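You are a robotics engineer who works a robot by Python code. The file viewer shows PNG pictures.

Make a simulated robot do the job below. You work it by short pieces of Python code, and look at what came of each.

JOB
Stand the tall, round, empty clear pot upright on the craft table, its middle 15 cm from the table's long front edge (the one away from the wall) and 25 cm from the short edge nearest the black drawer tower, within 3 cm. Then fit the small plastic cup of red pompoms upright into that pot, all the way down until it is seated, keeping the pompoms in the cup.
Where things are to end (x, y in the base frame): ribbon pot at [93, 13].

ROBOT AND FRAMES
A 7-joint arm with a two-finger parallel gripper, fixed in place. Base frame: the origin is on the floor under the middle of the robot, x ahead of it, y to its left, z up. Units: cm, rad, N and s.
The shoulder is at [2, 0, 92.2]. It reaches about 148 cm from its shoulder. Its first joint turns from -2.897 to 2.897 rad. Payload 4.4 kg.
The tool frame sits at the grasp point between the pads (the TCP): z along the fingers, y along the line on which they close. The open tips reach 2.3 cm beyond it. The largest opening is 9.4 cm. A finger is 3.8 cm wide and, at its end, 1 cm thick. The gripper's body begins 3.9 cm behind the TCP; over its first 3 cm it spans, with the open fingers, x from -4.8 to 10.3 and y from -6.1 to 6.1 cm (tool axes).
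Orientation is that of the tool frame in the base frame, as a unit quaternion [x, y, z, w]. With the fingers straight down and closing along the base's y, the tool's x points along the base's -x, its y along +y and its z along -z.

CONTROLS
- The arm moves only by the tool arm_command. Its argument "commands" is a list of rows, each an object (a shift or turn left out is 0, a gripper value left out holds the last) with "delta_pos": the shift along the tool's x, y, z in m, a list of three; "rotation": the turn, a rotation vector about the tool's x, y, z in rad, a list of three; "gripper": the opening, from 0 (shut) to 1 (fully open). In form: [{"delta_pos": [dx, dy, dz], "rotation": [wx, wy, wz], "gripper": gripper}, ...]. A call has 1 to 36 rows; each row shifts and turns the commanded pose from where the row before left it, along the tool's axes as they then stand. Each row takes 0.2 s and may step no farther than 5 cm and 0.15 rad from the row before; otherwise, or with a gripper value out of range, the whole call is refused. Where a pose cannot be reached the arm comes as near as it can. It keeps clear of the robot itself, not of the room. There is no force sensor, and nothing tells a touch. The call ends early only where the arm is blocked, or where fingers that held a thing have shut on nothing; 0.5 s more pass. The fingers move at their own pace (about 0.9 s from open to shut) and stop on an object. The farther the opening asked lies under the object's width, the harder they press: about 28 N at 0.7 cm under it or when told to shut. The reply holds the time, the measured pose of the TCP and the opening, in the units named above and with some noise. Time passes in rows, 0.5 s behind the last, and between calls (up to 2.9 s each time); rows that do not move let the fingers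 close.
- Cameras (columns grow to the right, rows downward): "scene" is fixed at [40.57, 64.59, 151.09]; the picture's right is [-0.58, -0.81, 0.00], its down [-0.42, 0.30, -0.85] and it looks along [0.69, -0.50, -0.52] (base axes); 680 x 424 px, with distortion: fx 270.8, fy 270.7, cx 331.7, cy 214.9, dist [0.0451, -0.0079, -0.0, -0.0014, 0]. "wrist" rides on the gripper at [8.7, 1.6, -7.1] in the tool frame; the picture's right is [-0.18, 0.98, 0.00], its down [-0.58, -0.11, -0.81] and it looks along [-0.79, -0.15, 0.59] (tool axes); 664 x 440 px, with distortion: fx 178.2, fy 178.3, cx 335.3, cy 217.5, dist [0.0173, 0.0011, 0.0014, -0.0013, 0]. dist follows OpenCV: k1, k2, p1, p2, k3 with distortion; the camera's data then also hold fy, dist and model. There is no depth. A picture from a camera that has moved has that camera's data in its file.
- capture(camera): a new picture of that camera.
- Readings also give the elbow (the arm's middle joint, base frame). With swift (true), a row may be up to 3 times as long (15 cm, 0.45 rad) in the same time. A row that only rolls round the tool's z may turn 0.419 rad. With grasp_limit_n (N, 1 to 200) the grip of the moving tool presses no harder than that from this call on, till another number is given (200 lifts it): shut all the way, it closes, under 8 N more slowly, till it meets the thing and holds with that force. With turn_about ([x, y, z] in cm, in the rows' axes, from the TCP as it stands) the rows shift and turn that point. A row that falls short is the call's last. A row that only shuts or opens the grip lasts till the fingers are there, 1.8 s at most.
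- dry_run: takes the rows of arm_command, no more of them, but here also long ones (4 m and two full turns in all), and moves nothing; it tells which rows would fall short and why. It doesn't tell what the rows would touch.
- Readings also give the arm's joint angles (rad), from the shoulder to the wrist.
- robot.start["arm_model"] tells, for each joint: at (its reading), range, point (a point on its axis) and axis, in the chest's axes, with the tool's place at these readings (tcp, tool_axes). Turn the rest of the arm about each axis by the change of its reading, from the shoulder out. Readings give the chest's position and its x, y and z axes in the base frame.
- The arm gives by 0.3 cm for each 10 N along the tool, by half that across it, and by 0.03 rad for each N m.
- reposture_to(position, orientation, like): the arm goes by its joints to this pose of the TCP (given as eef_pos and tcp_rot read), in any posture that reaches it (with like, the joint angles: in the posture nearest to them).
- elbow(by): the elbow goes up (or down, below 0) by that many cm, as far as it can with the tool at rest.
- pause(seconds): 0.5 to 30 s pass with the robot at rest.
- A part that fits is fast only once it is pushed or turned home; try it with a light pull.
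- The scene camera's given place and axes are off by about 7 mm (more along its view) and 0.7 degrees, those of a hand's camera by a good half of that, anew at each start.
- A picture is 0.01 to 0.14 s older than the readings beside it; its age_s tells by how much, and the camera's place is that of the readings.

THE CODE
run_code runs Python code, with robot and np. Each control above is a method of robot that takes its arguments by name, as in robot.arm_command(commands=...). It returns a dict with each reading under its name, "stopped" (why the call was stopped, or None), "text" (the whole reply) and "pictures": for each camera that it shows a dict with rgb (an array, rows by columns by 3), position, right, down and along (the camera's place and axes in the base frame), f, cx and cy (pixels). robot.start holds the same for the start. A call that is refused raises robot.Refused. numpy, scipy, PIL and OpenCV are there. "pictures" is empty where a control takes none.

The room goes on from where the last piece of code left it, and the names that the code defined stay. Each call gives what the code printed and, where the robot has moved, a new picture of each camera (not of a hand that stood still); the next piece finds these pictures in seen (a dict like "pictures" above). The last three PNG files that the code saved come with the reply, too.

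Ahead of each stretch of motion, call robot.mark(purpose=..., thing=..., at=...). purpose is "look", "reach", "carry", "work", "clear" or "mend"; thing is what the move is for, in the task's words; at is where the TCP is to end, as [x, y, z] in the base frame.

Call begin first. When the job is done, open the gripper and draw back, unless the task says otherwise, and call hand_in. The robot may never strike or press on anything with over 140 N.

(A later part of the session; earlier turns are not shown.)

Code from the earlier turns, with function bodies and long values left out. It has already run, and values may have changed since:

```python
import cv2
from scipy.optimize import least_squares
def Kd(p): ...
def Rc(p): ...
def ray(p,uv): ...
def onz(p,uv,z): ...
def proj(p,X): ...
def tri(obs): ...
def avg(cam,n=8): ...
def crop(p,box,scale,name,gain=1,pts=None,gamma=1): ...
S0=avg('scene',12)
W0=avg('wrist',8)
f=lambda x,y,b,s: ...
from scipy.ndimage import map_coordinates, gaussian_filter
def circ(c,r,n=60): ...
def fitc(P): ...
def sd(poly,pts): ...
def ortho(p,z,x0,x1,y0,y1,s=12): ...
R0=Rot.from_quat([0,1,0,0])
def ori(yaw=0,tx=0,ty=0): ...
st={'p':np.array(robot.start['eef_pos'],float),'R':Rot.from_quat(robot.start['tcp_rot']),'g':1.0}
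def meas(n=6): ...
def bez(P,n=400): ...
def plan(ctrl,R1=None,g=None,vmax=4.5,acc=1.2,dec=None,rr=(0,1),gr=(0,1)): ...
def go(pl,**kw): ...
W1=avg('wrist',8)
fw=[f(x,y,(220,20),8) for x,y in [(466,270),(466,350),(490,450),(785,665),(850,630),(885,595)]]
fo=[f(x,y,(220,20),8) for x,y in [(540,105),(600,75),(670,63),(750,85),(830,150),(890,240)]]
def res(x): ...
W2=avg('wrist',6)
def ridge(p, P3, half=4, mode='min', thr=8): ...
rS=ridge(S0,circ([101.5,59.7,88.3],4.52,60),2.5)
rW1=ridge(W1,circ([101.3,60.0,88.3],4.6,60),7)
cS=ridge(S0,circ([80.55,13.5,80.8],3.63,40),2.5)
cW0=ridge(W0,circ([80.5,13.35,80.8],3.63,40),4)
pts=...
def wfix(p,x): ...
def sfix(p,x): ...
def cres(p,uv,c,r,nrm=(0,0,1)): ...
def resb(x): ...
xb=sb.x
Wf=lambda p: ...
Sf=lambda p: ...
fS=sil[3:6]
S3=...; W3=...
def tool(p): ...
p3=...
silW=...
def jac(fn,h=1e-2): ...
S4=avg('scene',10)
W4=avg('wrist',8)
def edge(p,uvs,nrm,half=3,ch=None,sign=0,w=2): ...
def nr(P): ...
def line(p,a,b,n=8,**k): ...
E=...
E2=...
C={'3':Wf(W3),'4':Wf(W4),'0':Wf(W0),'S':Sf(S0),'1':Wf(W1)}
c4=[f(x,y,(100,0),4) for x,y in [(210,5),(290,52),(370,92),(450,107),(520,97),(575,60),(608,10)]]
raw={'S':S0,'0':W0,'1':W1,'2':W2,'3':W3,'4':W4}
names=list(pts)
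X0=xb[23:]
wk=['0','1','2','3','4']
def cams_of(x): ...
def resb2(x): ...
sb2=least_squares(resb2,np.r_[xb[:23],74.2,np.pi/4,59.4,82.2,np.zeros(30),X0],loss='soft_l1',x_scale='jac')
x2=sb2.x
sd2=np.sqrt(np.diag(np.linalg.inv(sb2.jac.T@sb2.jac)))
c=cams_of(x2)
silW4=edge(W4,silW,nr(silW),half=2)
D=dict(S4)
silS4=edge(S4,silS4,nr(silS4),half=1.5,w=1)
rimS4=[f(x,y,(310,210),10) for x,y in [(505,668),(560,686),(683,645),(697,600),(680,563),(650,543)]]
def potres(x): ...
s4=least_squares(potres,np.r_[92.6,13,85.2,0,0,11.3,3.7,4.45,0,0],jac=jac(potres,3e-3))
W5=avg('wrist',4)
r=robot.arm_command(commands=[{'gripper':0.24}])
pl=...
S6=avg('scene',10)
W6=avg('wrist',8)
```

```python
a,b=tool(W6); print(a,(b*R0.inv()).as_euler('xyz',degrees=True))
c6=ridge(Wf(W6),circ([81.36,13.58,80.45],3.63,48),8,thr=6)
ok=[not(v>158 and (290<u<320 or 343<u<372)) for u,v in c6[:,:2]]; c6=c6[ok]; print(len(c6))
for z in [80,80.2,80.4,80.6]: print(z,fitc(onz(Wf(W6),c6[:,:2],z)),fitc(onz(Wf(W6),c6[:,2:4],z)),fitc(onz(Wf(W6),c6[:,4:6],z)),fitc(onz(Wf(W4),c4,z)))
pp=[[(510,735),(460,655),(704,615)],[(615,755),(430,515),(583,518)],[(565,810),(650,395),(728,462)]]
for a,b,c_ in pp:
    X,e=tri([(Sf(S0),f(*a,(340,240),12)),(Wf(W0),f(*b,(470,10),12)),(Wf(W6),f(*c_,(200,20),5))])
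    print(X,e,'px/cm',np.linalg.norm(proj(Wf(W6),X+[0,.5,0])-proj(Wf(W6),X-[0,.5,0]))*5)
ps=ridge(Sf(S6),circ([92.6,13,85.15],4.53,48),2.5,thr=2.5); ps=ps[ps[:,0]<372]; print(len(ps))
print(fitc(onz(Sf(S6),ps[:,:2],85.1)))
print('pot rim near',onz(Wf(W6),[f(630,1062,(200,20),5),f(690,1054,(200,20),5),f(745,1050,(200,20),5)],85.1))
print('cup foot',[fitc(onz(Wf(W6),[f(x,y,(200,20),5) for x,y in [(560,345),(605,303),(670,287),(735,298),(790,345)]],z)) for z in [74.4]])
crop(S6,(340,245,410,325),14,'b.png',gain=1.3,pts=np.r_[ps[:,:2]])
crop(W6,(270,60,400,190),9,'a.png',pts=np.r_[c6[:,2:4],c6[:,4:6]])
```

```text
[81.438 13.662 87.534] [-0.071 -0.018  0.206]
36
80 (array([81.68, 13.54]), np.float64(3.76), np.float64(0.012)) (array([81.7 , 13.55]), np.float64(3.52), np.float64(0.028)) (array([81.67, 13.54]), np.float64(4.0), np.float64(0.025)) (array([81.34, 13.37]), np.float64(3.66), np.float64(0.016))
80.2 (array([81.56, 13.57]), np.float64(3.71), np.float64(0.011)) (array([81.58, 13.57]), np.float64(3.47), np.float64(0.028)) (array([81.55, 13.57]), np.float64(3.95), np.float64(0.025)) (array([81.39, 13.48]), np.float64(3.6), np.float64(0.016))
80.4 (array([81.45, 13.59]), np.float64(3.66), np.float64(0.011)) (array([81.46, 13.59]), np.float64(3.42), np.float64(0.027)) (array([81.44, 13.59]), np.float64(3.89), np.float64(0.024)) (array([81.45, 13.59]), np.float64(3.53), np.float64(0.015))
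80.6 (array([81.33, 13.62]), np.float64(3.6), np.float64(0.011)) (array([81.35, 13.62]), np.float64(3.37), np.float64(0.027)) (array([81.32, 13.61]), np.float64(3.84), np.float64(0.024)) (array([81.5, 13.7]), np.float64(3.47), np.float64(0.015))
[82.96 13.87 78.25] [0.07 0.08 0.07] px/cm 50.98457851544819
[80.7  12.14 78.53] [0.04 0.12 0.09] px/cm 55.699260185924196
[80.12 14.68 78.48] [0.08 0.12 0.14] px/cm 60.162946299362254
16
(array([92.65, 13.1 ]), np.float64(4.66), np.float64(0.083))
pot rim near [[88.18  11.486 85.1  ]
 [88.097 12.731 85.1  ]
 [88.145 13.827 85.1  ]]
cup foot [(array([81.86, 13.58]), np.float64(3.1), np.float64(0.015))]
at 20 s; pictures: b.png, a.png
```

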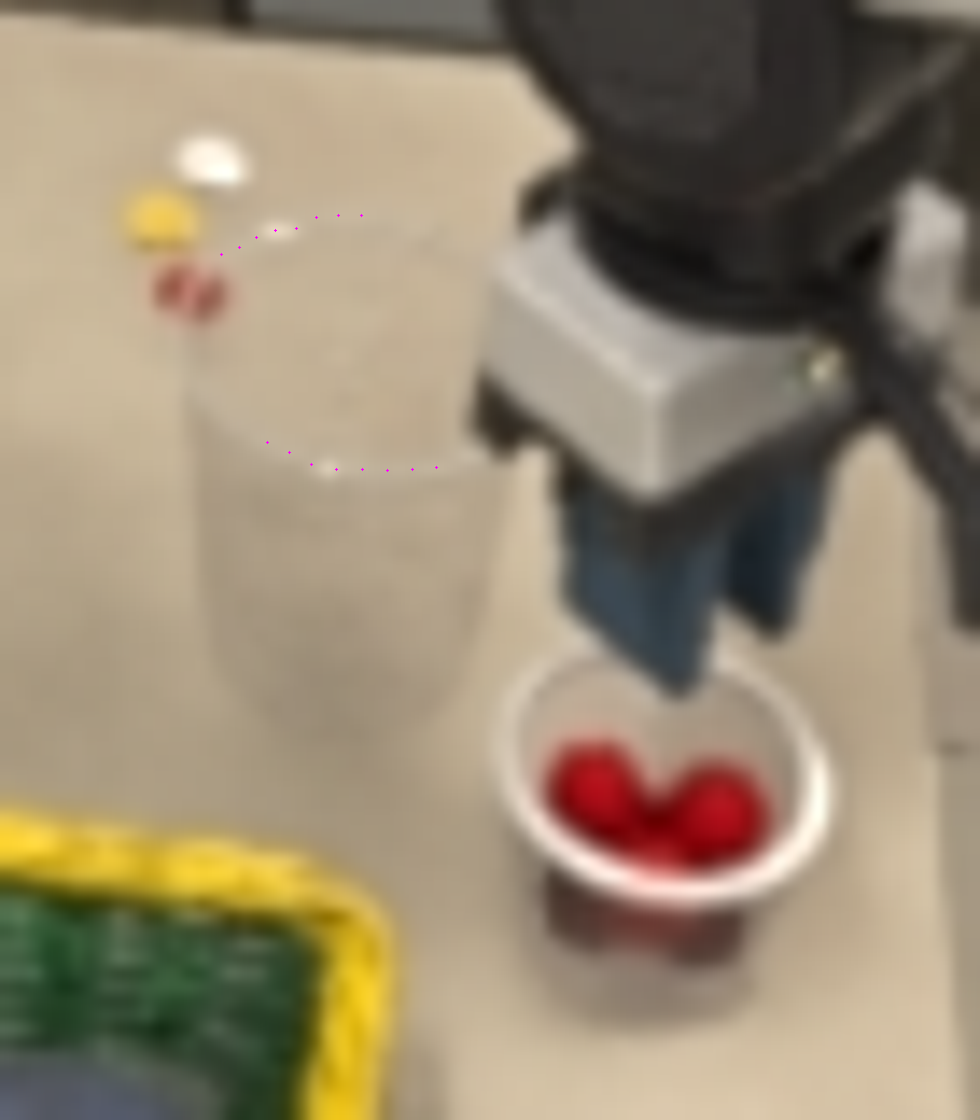

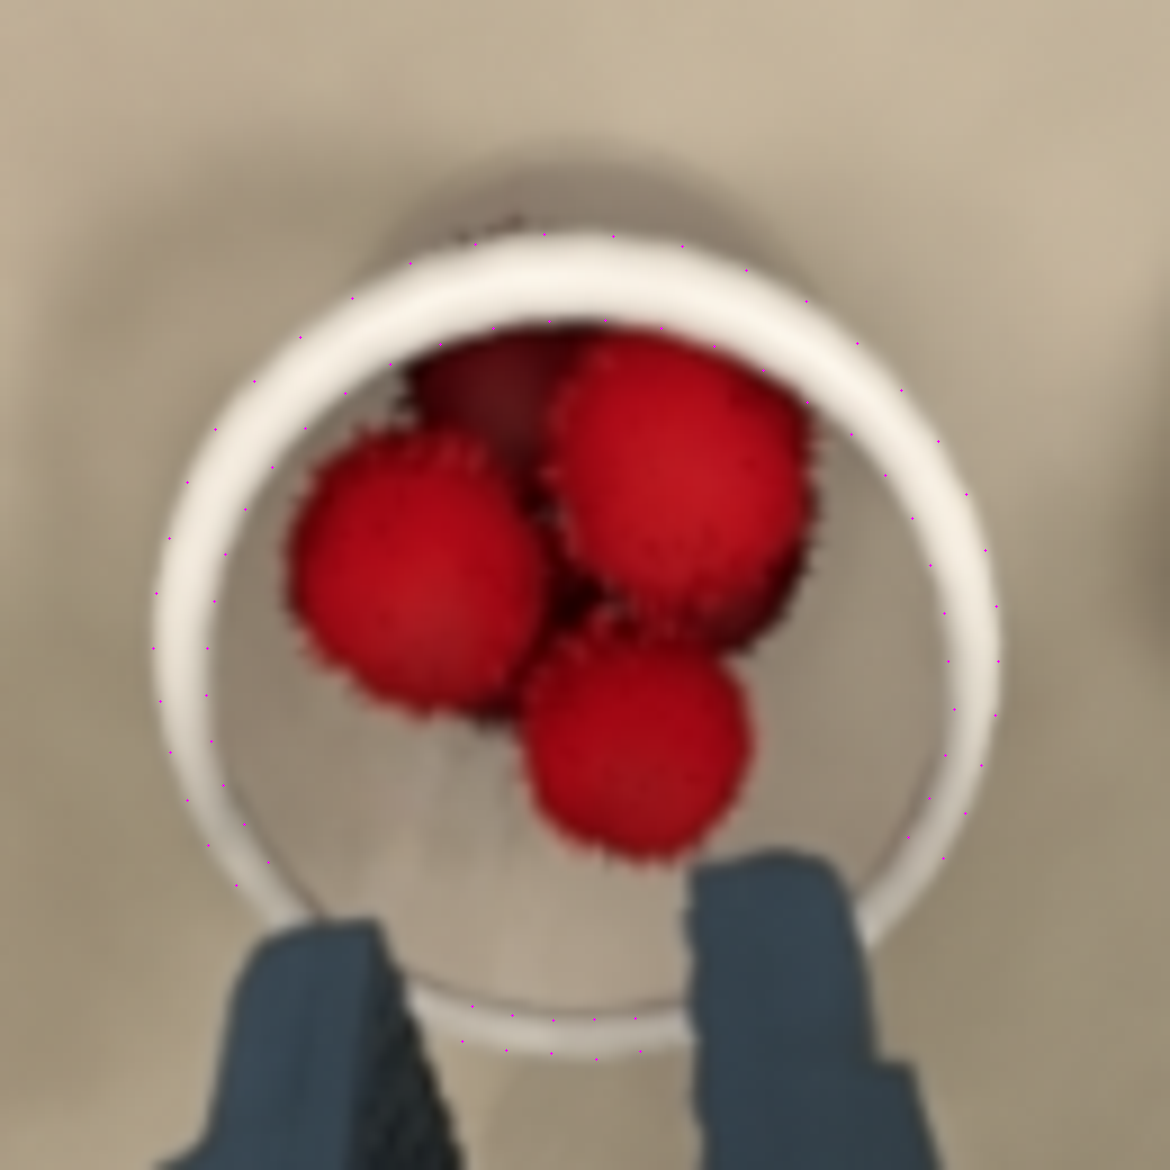

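```python
robot.mark(purpose='reach',thing='small plastic cup of red pompoms',at=[81.45,13.6,81.9])
pl=plan([(81.27,13.62,81.9)],None,0.31,vmax=1.5,acc=0.8,dec=0.3,gr=(0,0.6))
pl[0].extend([{'gripper':0.46},{},{}]); pl=(pl[0],pl[1],pl[2],0.46)
r7=go(pl,grasp_limit_n=10)
S7=avg('scene',8); W7=avg('wrist',6)
a,b=tool(W7); print(a,(b*R0.inv()).as_euler('xyz',degrees=True))
crop(W7,(220,50,440,260),6,'a.png',gain=1.2)
crop(S7,(330,230,430,330),10,'b.png',gain=1.3)
```

```text
time_s: 27.0
eef_pos: [81.36, 13.42, 81.74]
tcp_rot: [-0.001, 1.0, -0.001, -0.001]
grip_width: 3.69
joint angles: [-0.168, 0.328, 0.436, 1.705, -0.002, 0.677, 0.168]
elbow: [39.24, 6.01, 145.27]
joints allow a turn about the tool's z of: [2.793, -3.142]
chest position: [-0.02, -0.09, 92.26]
chest axes: [[1.0, 0.0, 0.0], [0.0, 1.0, 0.0], [0.0, 0.0, 1.0]]
stopped None aim [81.27 13.62 81.9 ] rows 11
[81.265 13.576 81.868] [-0.106  0.093  0.2  ]
at 29 s; pictures: scene, wrist, a.png, b.png
```

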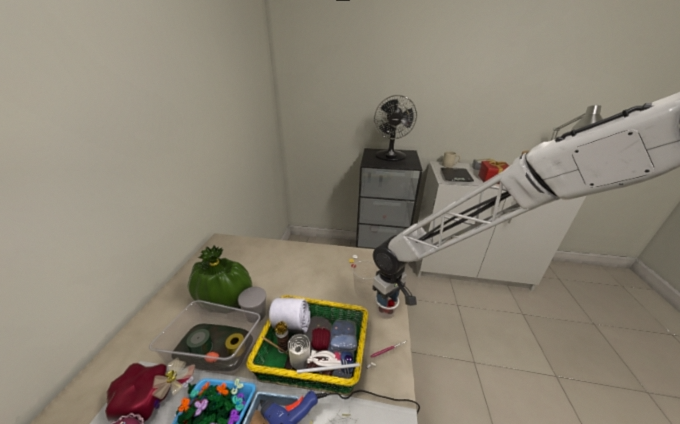

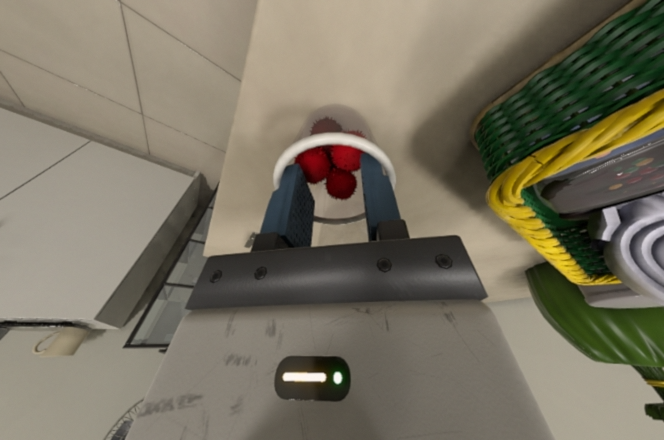

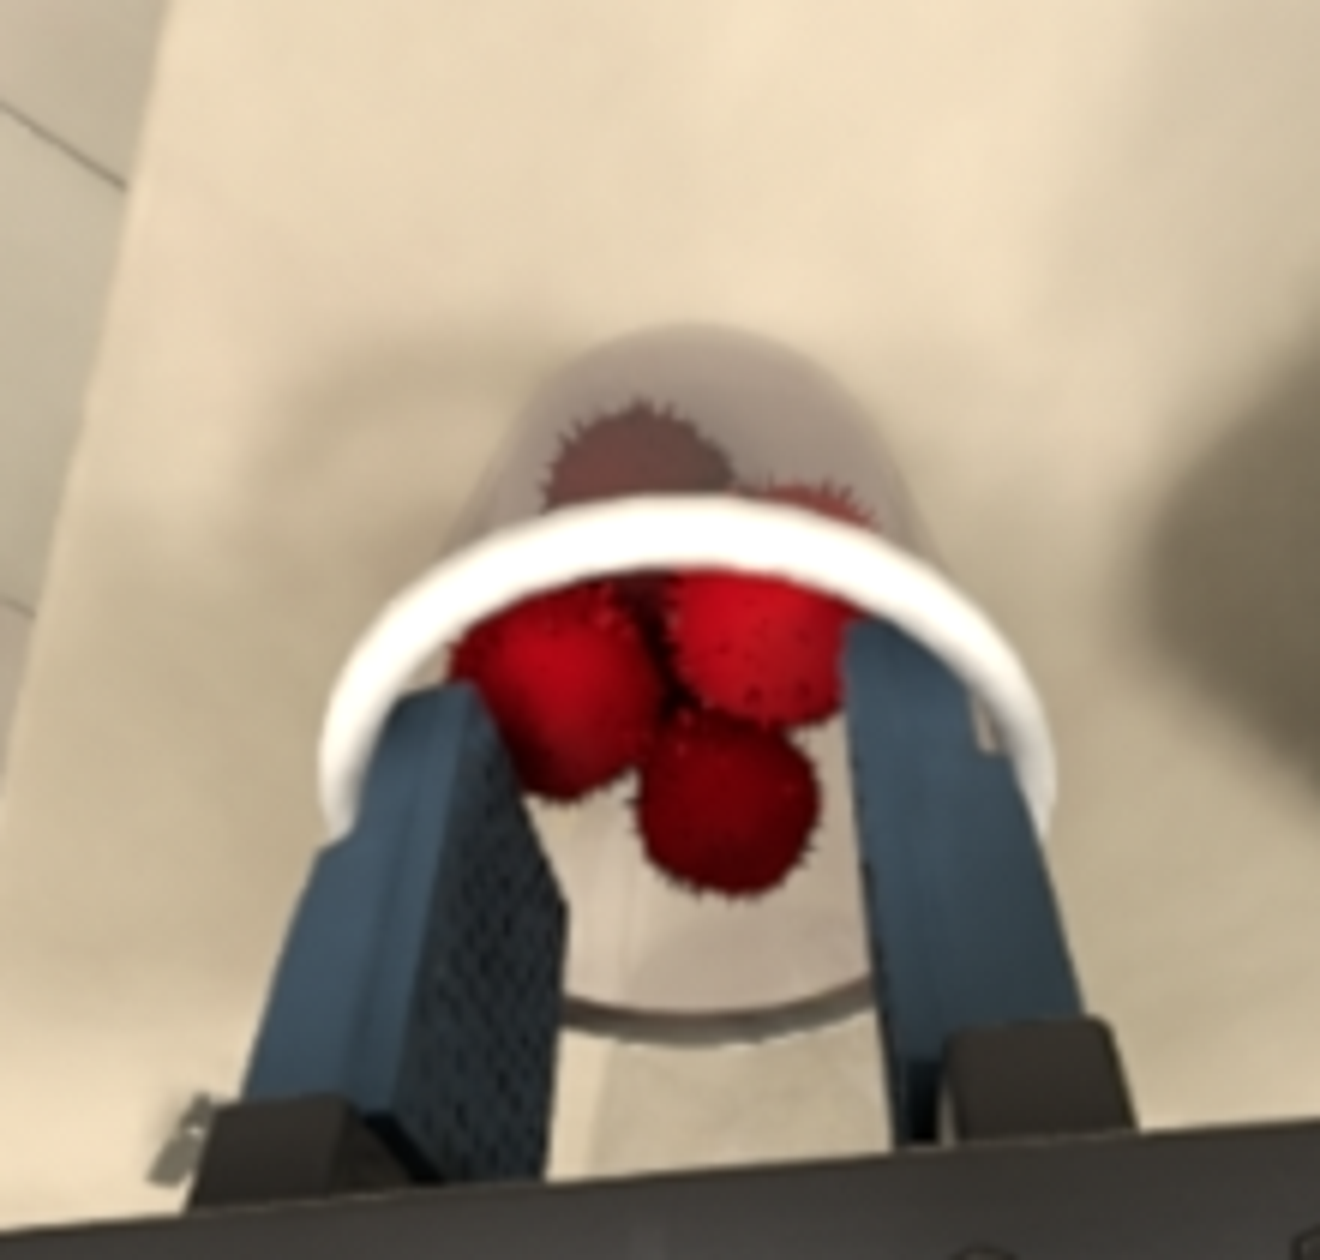

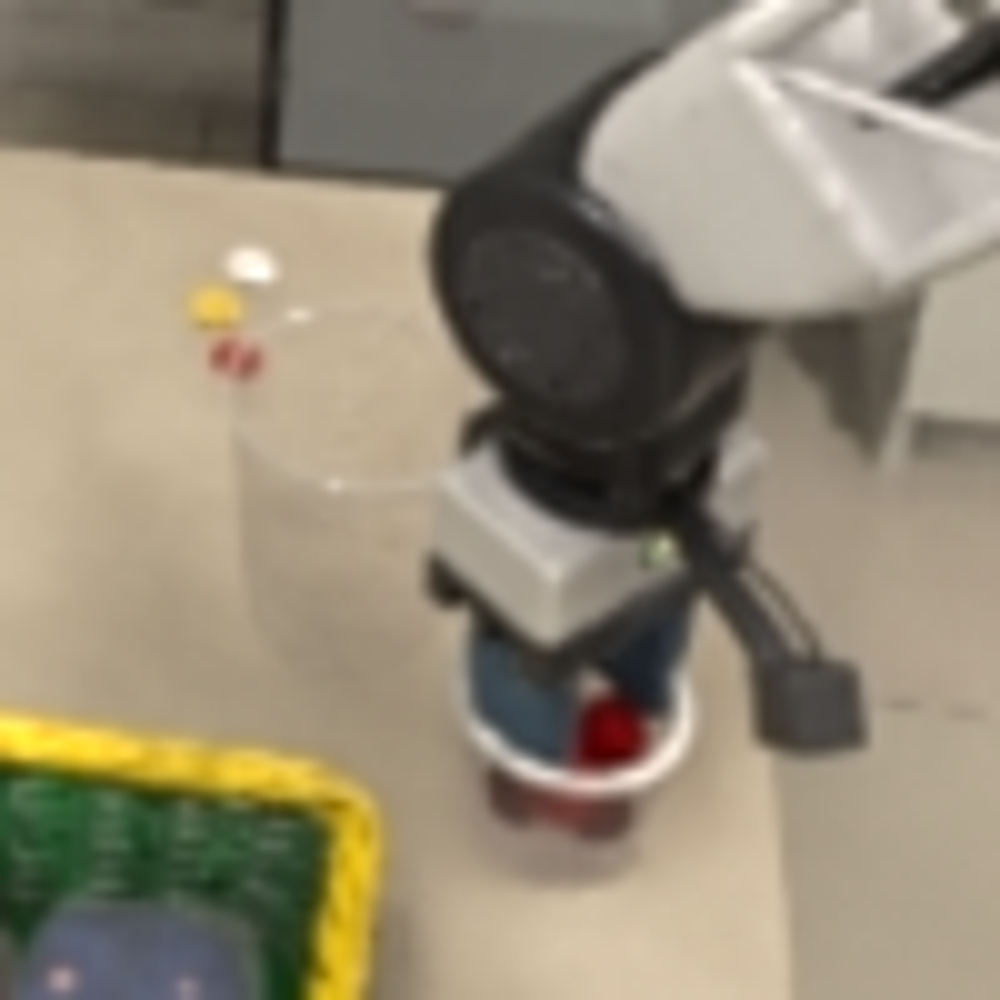

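```python
c7=[f(x,y,(220,50),6) for x,y in [(345,760),(375,680),(450,605),(560,552),(690,530),(810,548),(910,598),(990,675),(1030,750),(600,1022),(700,1029),(790,1019),(850,1000)]]
def cuppose(p,uv,g):
    s=least_squares(lambda x:cres(Wf(p),uv,x[:3],3.65,[x[3],x[4],1]),np.r_[g,0,0]); return s.x,np.std(s.fun)
print(cuppose(W7,c7,[81.4,13.6,80.4]))
inner=[f(x,y,(220,50),6) for x,y in [(500,605),(570,582),(650,568),(730,568),(800,585)]]
e7=edge(W7,inner,nr(inner),half=5,ch=1)
robot.mark(purpose='carry',thing='small plastic cup of red pompoms',at=[92.65,13.05,82.1])
r8=go(plan([(81.27,13.62,83.6)],None,None,vmax=1.0,acc=0.5,dec=1.0))
W8=avg('wrist',1); d=edge(W8,inner,nr(inner),half=5,ch=1)-e7; print(d.T)
if np.abs(d).max()<1.5 and r8['grip_width']<3.95:
    pl=plan([(81.27,13.62,89),(81.4,13.6,95.2),(87,13.4,96),(92.45,13.15,95.3),(92.5,13.15,92),(92.5,13.15,88.8)],None,None,vmax=2.2,acc=0.7,dec=0.4)
    print(pl[1].round(1))
    r9=go(pl)
    S9=avg('scene',6); W9=avg('wrist',6)
    a,b=tool(W9); print(a,(b*R0.inv()).as_euler('xyz',degrees=True))
    crop(W9,(220,50,440,260),6,'a.png',gain=1.1,pts=c7)
    crop(S9,(320,220,420,320),10,'b.png',gain=1.3)
```

```text
(array([81.359, 13.55 , 80.425,  0.013,  0.001]), np.float64(0.3934327903166364))
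time_s: 30.6
eef_pos: [81.62, 13.64, 83.53]
tcp_rot: [-0.001, 1.0, -0.001, -0.001]
grip_width: 3.71
joint angles: [-0.171, 0.314, 0.426, 1.703, -0.002, 0.7, 0.169]
elbow: [38.23, 6.5, 145.92]
joints allow a turn about the tool's z of: [2.793, -3.142]
chest position: [-0.02, -0.09, 92.26]
chest axes: [[1.0, 0.0, 0.0], [0.0, 1.0, 0.0], [0.0, 0.0, 1.0]]
stopped None aim [81.27 13.62 83.6 ] rows 4
[[ 0.016 -0.012 -0.004  0.     0.   ]
 [ 0.048 -0.049 -0.05   0.     0.   ]]
[[81.3 13.6 83.6]
 [81.3 13.6 84.1]
 [81.3 13.6 85.3]
 [81.3 13.6 87.2]
 [81.4 13.6 89.4]
 [81.6 13.6 91.5]
 [82.2 13.6 93.6]
 [83.8 13.5 95.2]
 [85.9 13.4 95.7]
 [88.  13.3 95.7]
 [90.2 13.3 95.4]
 [91.9 13.2 94.1]
 [92.4 13.2 92.3]
 [92.5 13.2 90.8]
 [92.5 13.2 89.8]
 [92.5 13.2 89.1]
 [92.5 13.2 88.8]]
time_s: 34.5
eef_pos: [92.5, 13.0, 88.86]
tcp_rot: [-0.001, 1.0, -0.001, 0.0]
grip_width: 3.67
joint angles: [-0.143, 0.426, 0.353, 1.506, -0.002, 0.859, 0.141]
elbow: [42.71, 6.01, 143.96]
joints allow a turn about the tool's z of: [2.793, -3.142]
chest position: [-0.02, -0.09, 92.26]
chest axes: [[1.0, 0.0, 0.0], [0.0, 1.0, 0.0], [0.0, 0.0, 1.0]]
stopped None aim [92.5  13.15 88.8 ] rows 16
[92.555 12.993 88.81 ] [-0.096  0.012  0.231]
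at 37 s; pictures: scene, wrist, a.png, b.png
```

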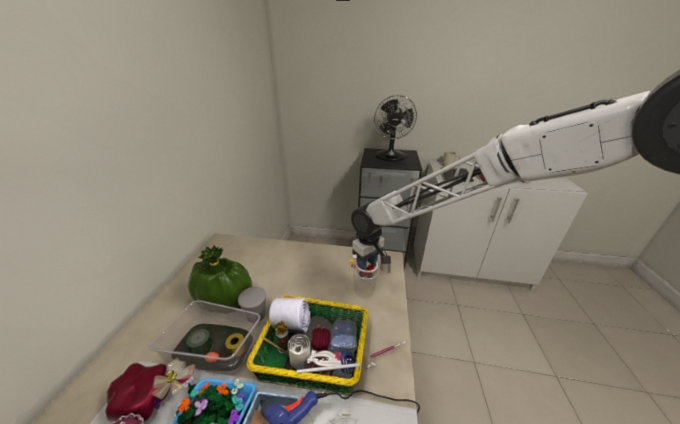

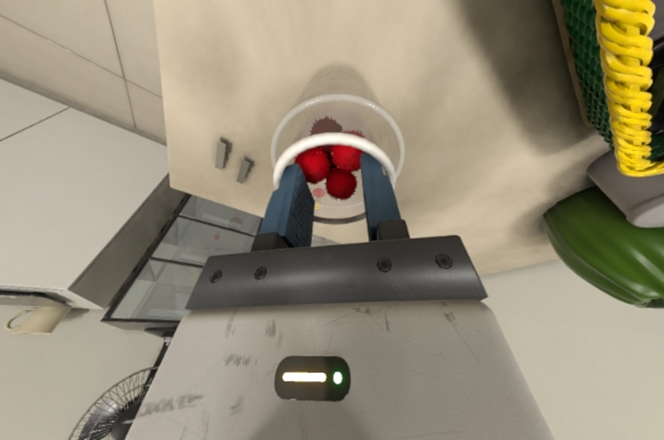

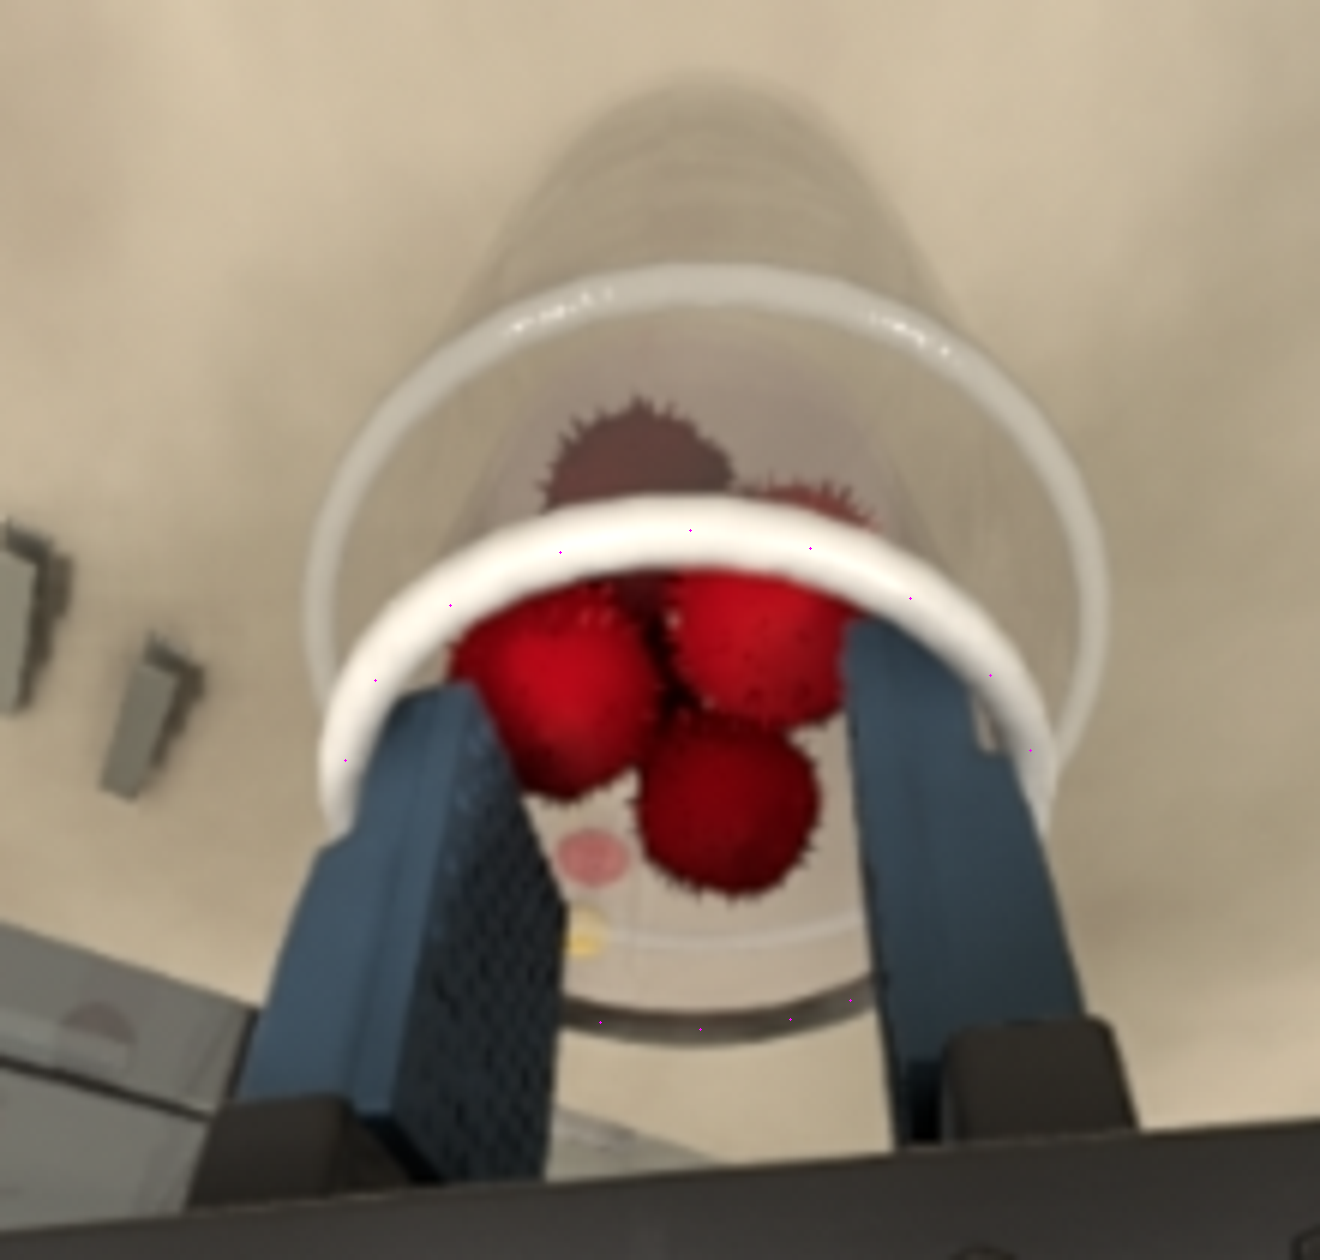

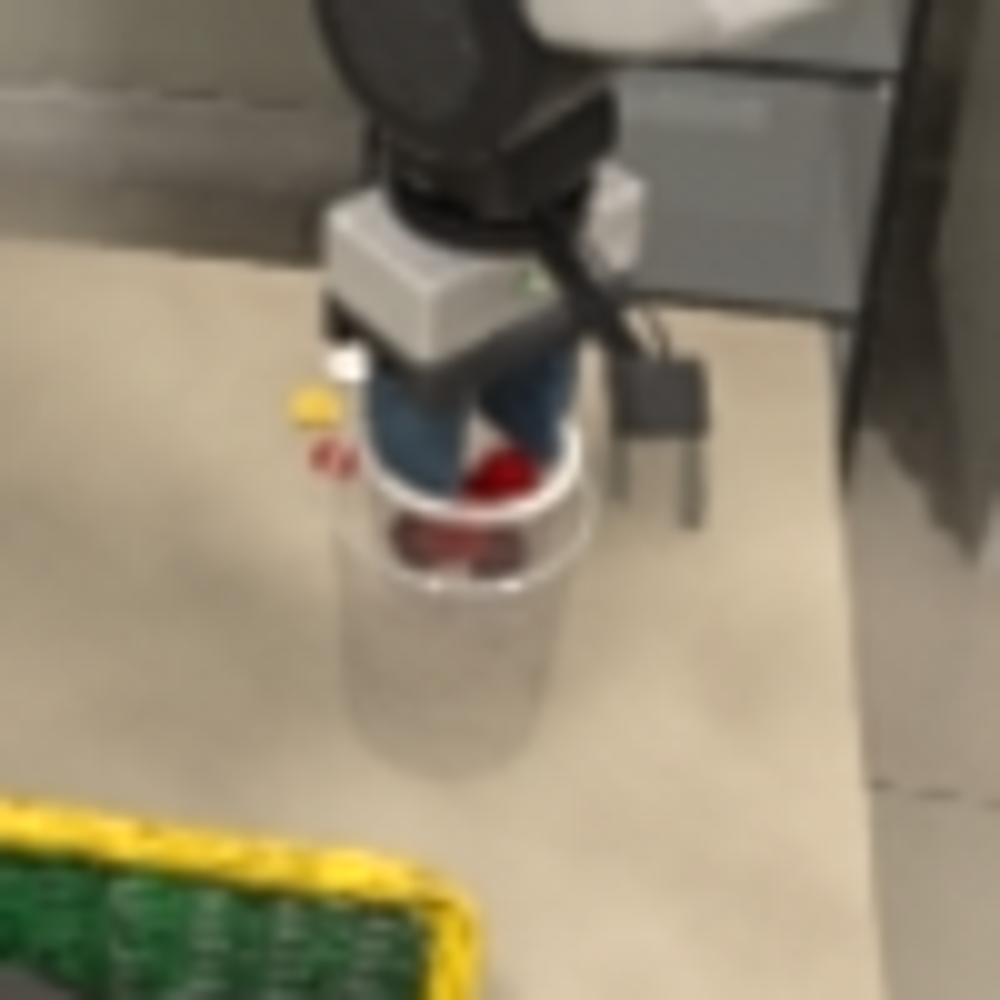

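```python
p9=[f(x,y,(220,50),6) for x,y in [(325,680),(318,600),(340,500),(400,410),(490,340),(600,296),(715,283),(830,300),(940,350),(1030,435),(1080,520),(1095,610),(1078,720),(620,940),(700,946),(780,938),(845,921)]]
def potpose(p,uv,g):
    s=least_squares(lambda x:cres(Wf(p),uv,x[:3],4.53,[x[3],x[4],1]),np.r_[g,0,0]); return s.x,np.std(s.fun)
print('pot',potpose(W9,p9,[92.6,13,85.1]),fitc(onz(Wf(W9),p9,85.1)))
print('cup',cuppose(W9,c7,[92.6,13,87.4]))
sil9=[f(x,y,(220,50),6) for x,y in [(460,310),(510,215),(560,140),(630,85),(705,68),(785,90),(850,150),(905,230),(950,310)]]
cx=potpose(W9,p9,[92.6,13,85.1])[0]
s=least_squares(lambda x:sd(proj(Wf(W9),np.r_[circ(cx[:3],x[0],120),circ([cx[0],cx[1],74.5],x[1],120)]),sil9),[4.4,3.6],diff_step=1e-3); print(s.x,s.fun)
```

```text
pot (array([92.579, 13.178, 85.185, -0.002, -0.008]), np.float64(0.2353208830669478)) (array([92.65, 13.17]), np.float64(4.57), np.float64(0.023))
cup (array([92.652, 12.966, 87.367,  0.012,  0.001]), np.float64(0.3934452489763005))
[4.449 3.471] [ 0.251 -0.354  0.144  0.01  -0.207  0.021  0.49  -0.368  0.033]
at 37 s; pictures: none, as the robot has not moved
```

```python
robot.mark(purpose='carry',thing='small plastic cup of red pompoms',at=[92.55,13.2,82.1])
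r10=go(plan([(92.45,13.32,87),(92.45,13.32,83.0)],None,None,vmax=1.2,acc=0.6,dec=0.3))
W10=avg('wrist',4); S10=avg('scene',4); d=edge(W10,inner,nr(inner),half=5,ch=1)-e7; print(d.T)
a,b=tool(W10); print(a,(b*R0.inv()).as_euler('xyz',degrees=True))
crop(W10,(190,70,460,280),5,'a.png',gain=1.2,pts=c7)
crop(S10,(320,220,420,320),10,'b.png',gain=1.3)
```

```text
time_s: 38.4
eef_pos: [92.44, 13.33, 83.06]
tcp_rot: [-0.001, 1.0, -0.001, 0.001]
grip_width: 3.67
joint angles: [-0.145, 0.463, 0.384, 1.504, -0.002, 0.791, 0.143]
elbow: [45.15, 6.13, 141.2]
joints allow a turn about the tool's z of: [2.793, -3.142]
chest position: [-0.02, -0.09, 92.26]
chest axes: [[1.0, 0.0, 0.0], [0.0, 1.0, 0.0], [0.0, 0.0, 1.0]]
stopped None aim [92.45 13.32 83.  ] rows 8
[[-0.078 -0.072 -0.022  0.039  0.083]
 [-0.238 -0.291 -0.249 -0.348 -0.34 ]]
[92.457 13.245 83.11 ] [-0.079 -0.081  0.167]
at 40 s; pictures: scene, wrist, a.png, b.png
```

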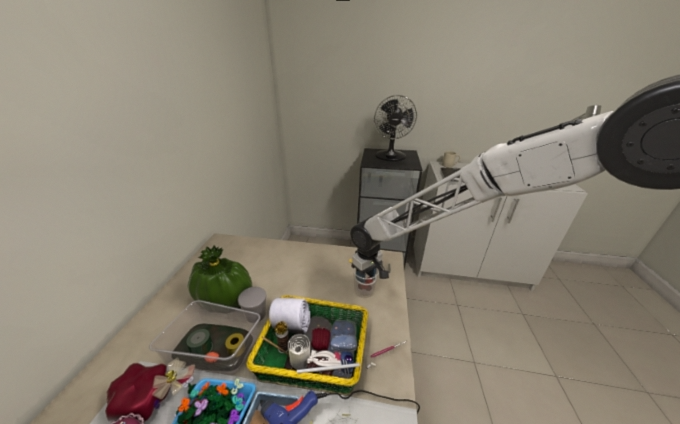

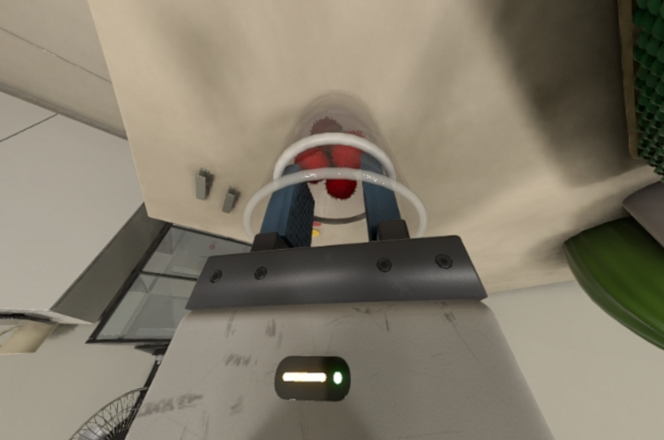

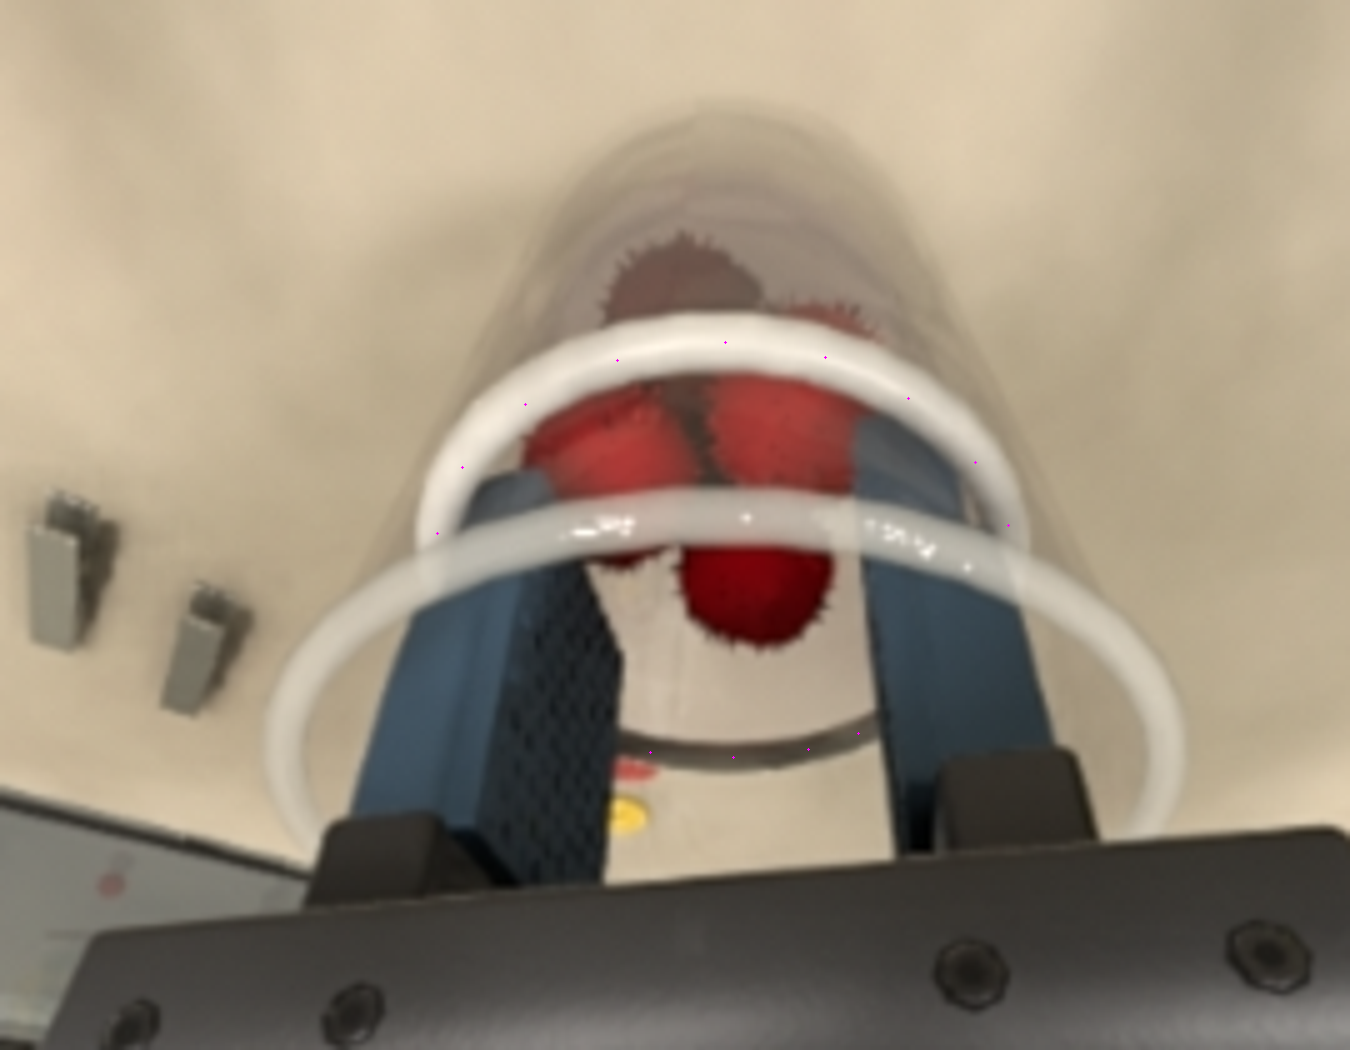

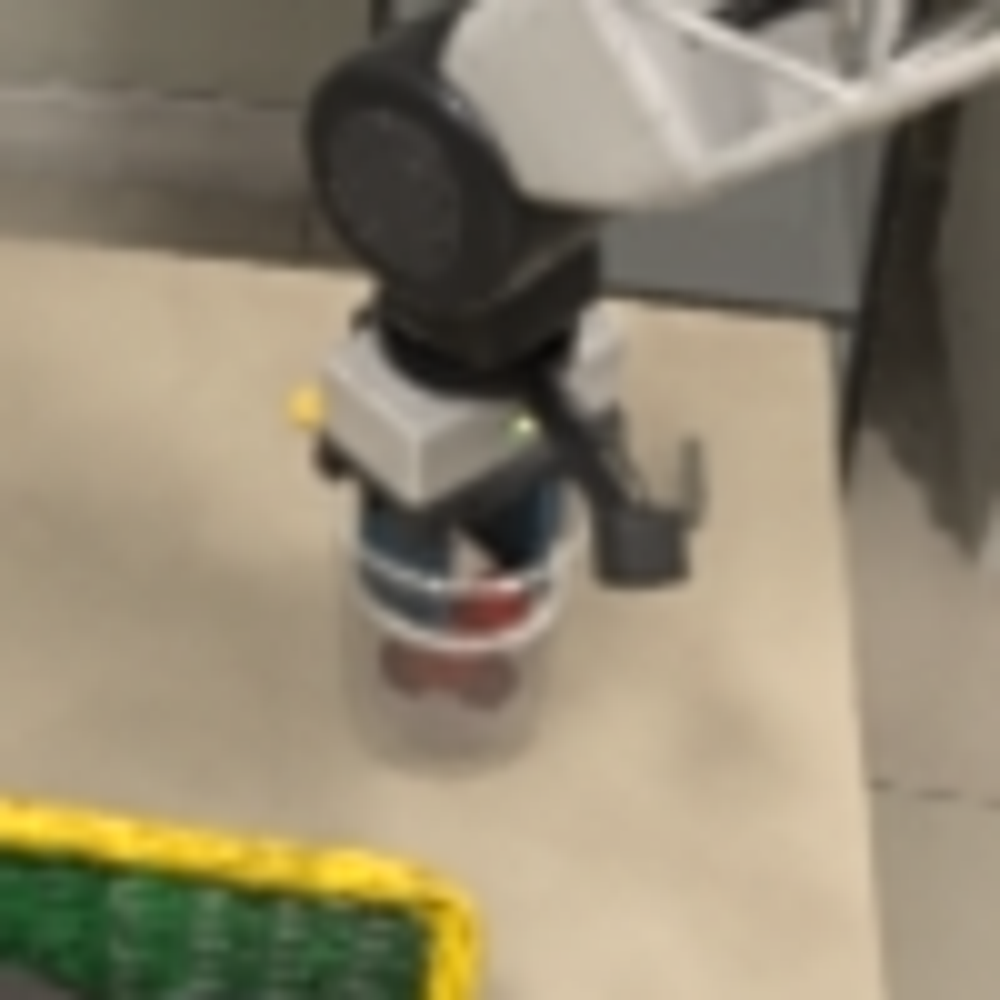

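```python
p10=[f(x,y,(190,70),5) for x,y in [(300,830),(285,750),(305,670),(380,600),(500,548),(620,523),(745,516),(870,526),(1000,565),(1100,625),(1160,710),(1165,780)]]
print('pot',potpose(W10,p10,[92.6,13,85.1]))
robot.mark(purpose='work',thing='small plastic cup of red pompoms',at=[92.5,13.25,81.9])
r11=go(plan([(92.45,13.32,81.75)],None,None,vmax=0.3,acc=0.3,dec=0.15))
W11=avg('wrist',4); S11=avg('scene',4); d=edge(W11,inner,nr(inner),half=5,ch=1)-e7; print(d.T)
a,b=tool(W11); print(a,(b*R0.inv()).as_euler('xyz',degrees=True))
crop(W11,(190,70,460,280),5,'a.png',gain=1.2,pts=c7+p10)
crop(S11,(320,220,420,320),10,'b.png',gain=1.3)
```

```text
pot (array([92.668, 13.241, 85.2  , -0.008,  0.006]), np.float64(0.42285211669592887))
time_s: 41.3
eef_pos: [92.61, 13.14, 82.19]
tcp_rot: [0.0, 1.0, -0.002, 0.0]
grip_width: 3.67
joint angles: [-0.145, 0.471, 0.387, 1.499, -0.005, 0.784, 0.147]
elbow: [45.52, 6.31, 140.76]
joints allow a turn about the tool's z of: [2.793, -3.142]
chest position: [-0.03, -0.09, 92.26]
chest axes: [[1.0, 0.0, 0.0001], [0.0, 1.0, 0.0], [-0.0001, 0.0, 1.0]]
stopped None aim [92.45 13.32 81.75] rows 6
[[-0.078 -0.072 -0.013  0.028  0.106]
 [-0.238 -0.291 -0.149 -0.248 -0.437]]
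[92.642 13.218 82.111] [-0.239  0.099  0.234]
at 43 s; pictures: scene, wrist, a.png, b.png
```

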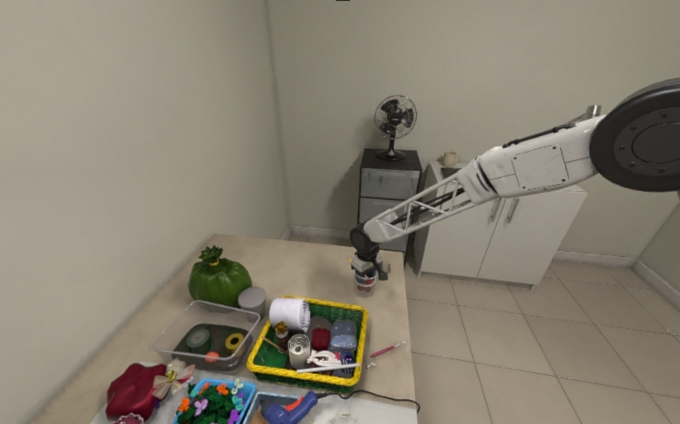

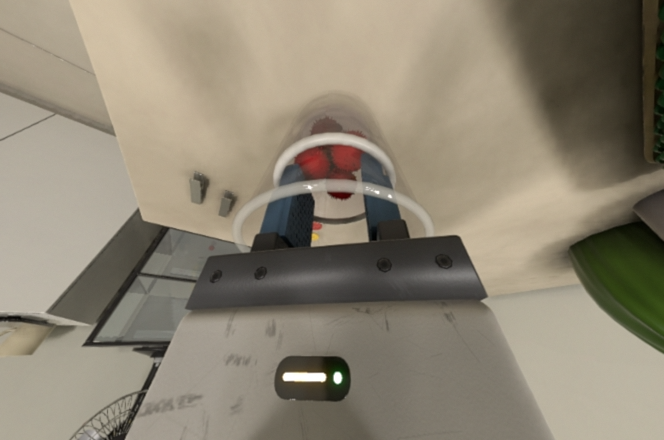

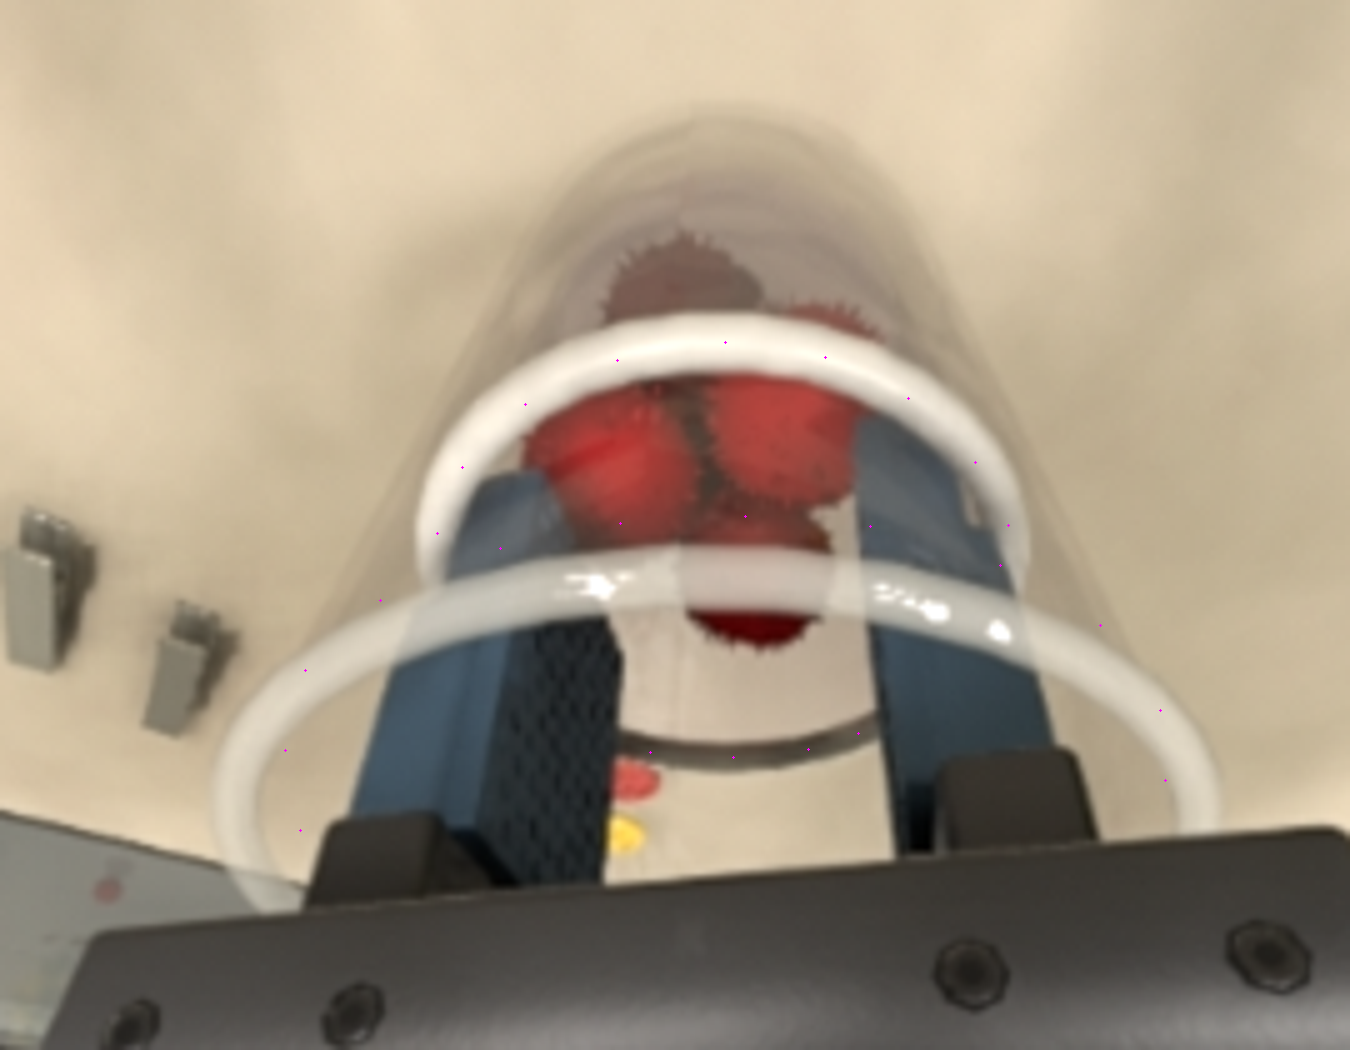

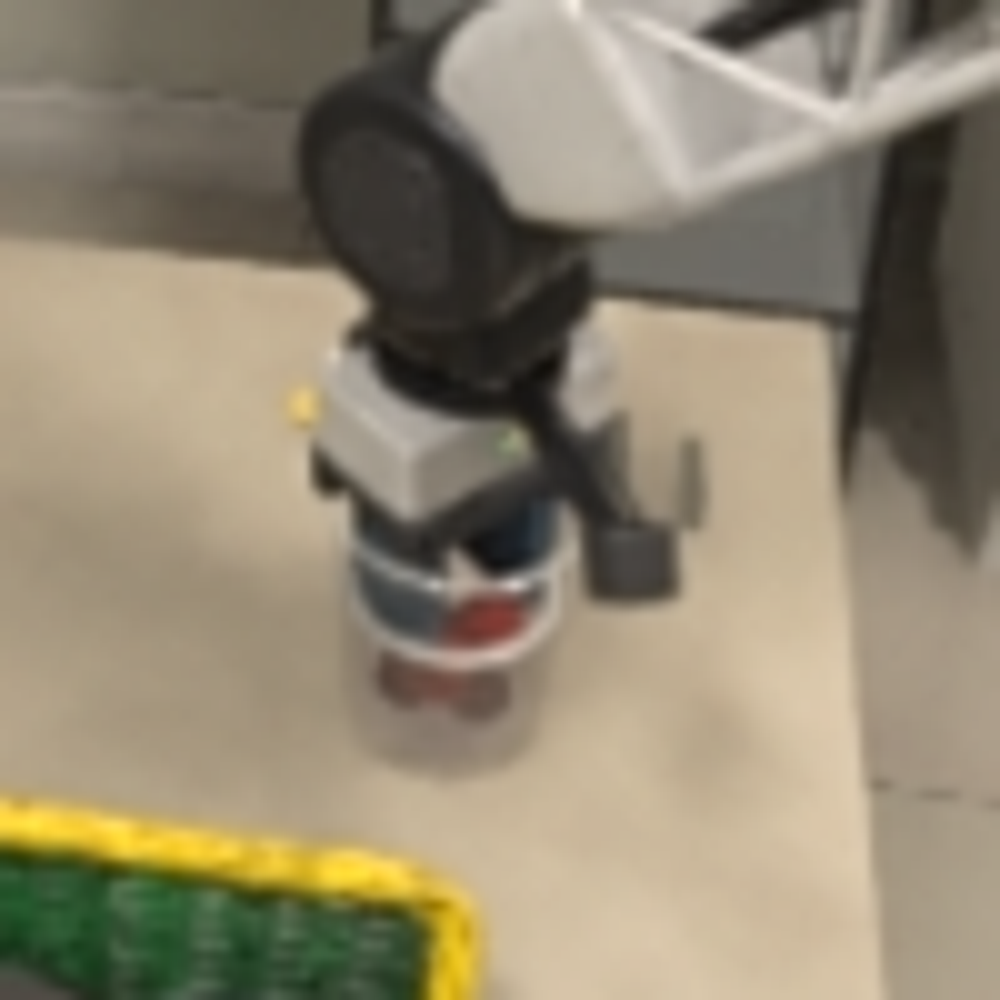

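```python
p11=[f(x,y,(190,70),5) for x,y in [(255,880),(235,805),(260,725),(340,660),(470,608),(600,585),(745,578),(880,592),(1000,627),(1110,680),(1175,745),(1200,815)]]
print('pot',potpose(W11,p11,[92.6,13,85.1])); print('cup',cuppose(W11,c7,[92.6,13,80.7]))
robot.mark(purpose='work',thing='small plastic cup of red pompoms',at=[92.5,13.25,82.7])
r12=go(plan([(92.45,13.32,82.7)],None,None,vmax=0.3,acc=0.3,dec=0.3))
W12=avg('wrist',4); S12=avg('scene',4); d=edge(W12,inner,nr(inner),half=5,ch=1)-e7; print(d.T)
a,b=tool(W12); print(a,(b*R0.inv()).as_euler('xyz',degrees=True))
crop(W12,(190,70,460,280),5,'a.png',gain=1.2,pts=c7+p11)
```

```text
pot (array([92.628, 13.187, 85.068, -0.009, -0.003]), np.float64(0.2741161983058012))
cup (array([92.737, 13.188, 80.669,  0.013,  0.003]), np.float64(0.39344577578547174))
time_s: 44.0
eef_pos: [92.56, 13.16, 82.72]
tcp_rot: [-0.001, 1.0, -0.001, 0.001]
grip_width: 3.73
joint angles: [-0.145, 0.466, 0.387, 1.503, -0.002, 0.787, 0.143]
elbow: [45.41, 6.33, 140.75]
joints allow a turn about the tool's z of: [2.793, -3.142]
chest position: [-0.02, -0.09, 92.26]
chest axes: [[1.0, 0.0, 0.0], [0.0, 1.0, 0.0], [0.0, 0.0, 1.0]]
stopped None aim [92.45 13.32 82.7 ] rows 5
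[[-0.062 -0.06  -0.022  0.028  0.071]
 [-0.19  -0.243 -0.249 -0.248 -0.292]]
[92.482 13.181 82.734] [-0.029 -0.141  0.165]
at 45 s; pictures: scene, wrist, a.png
```

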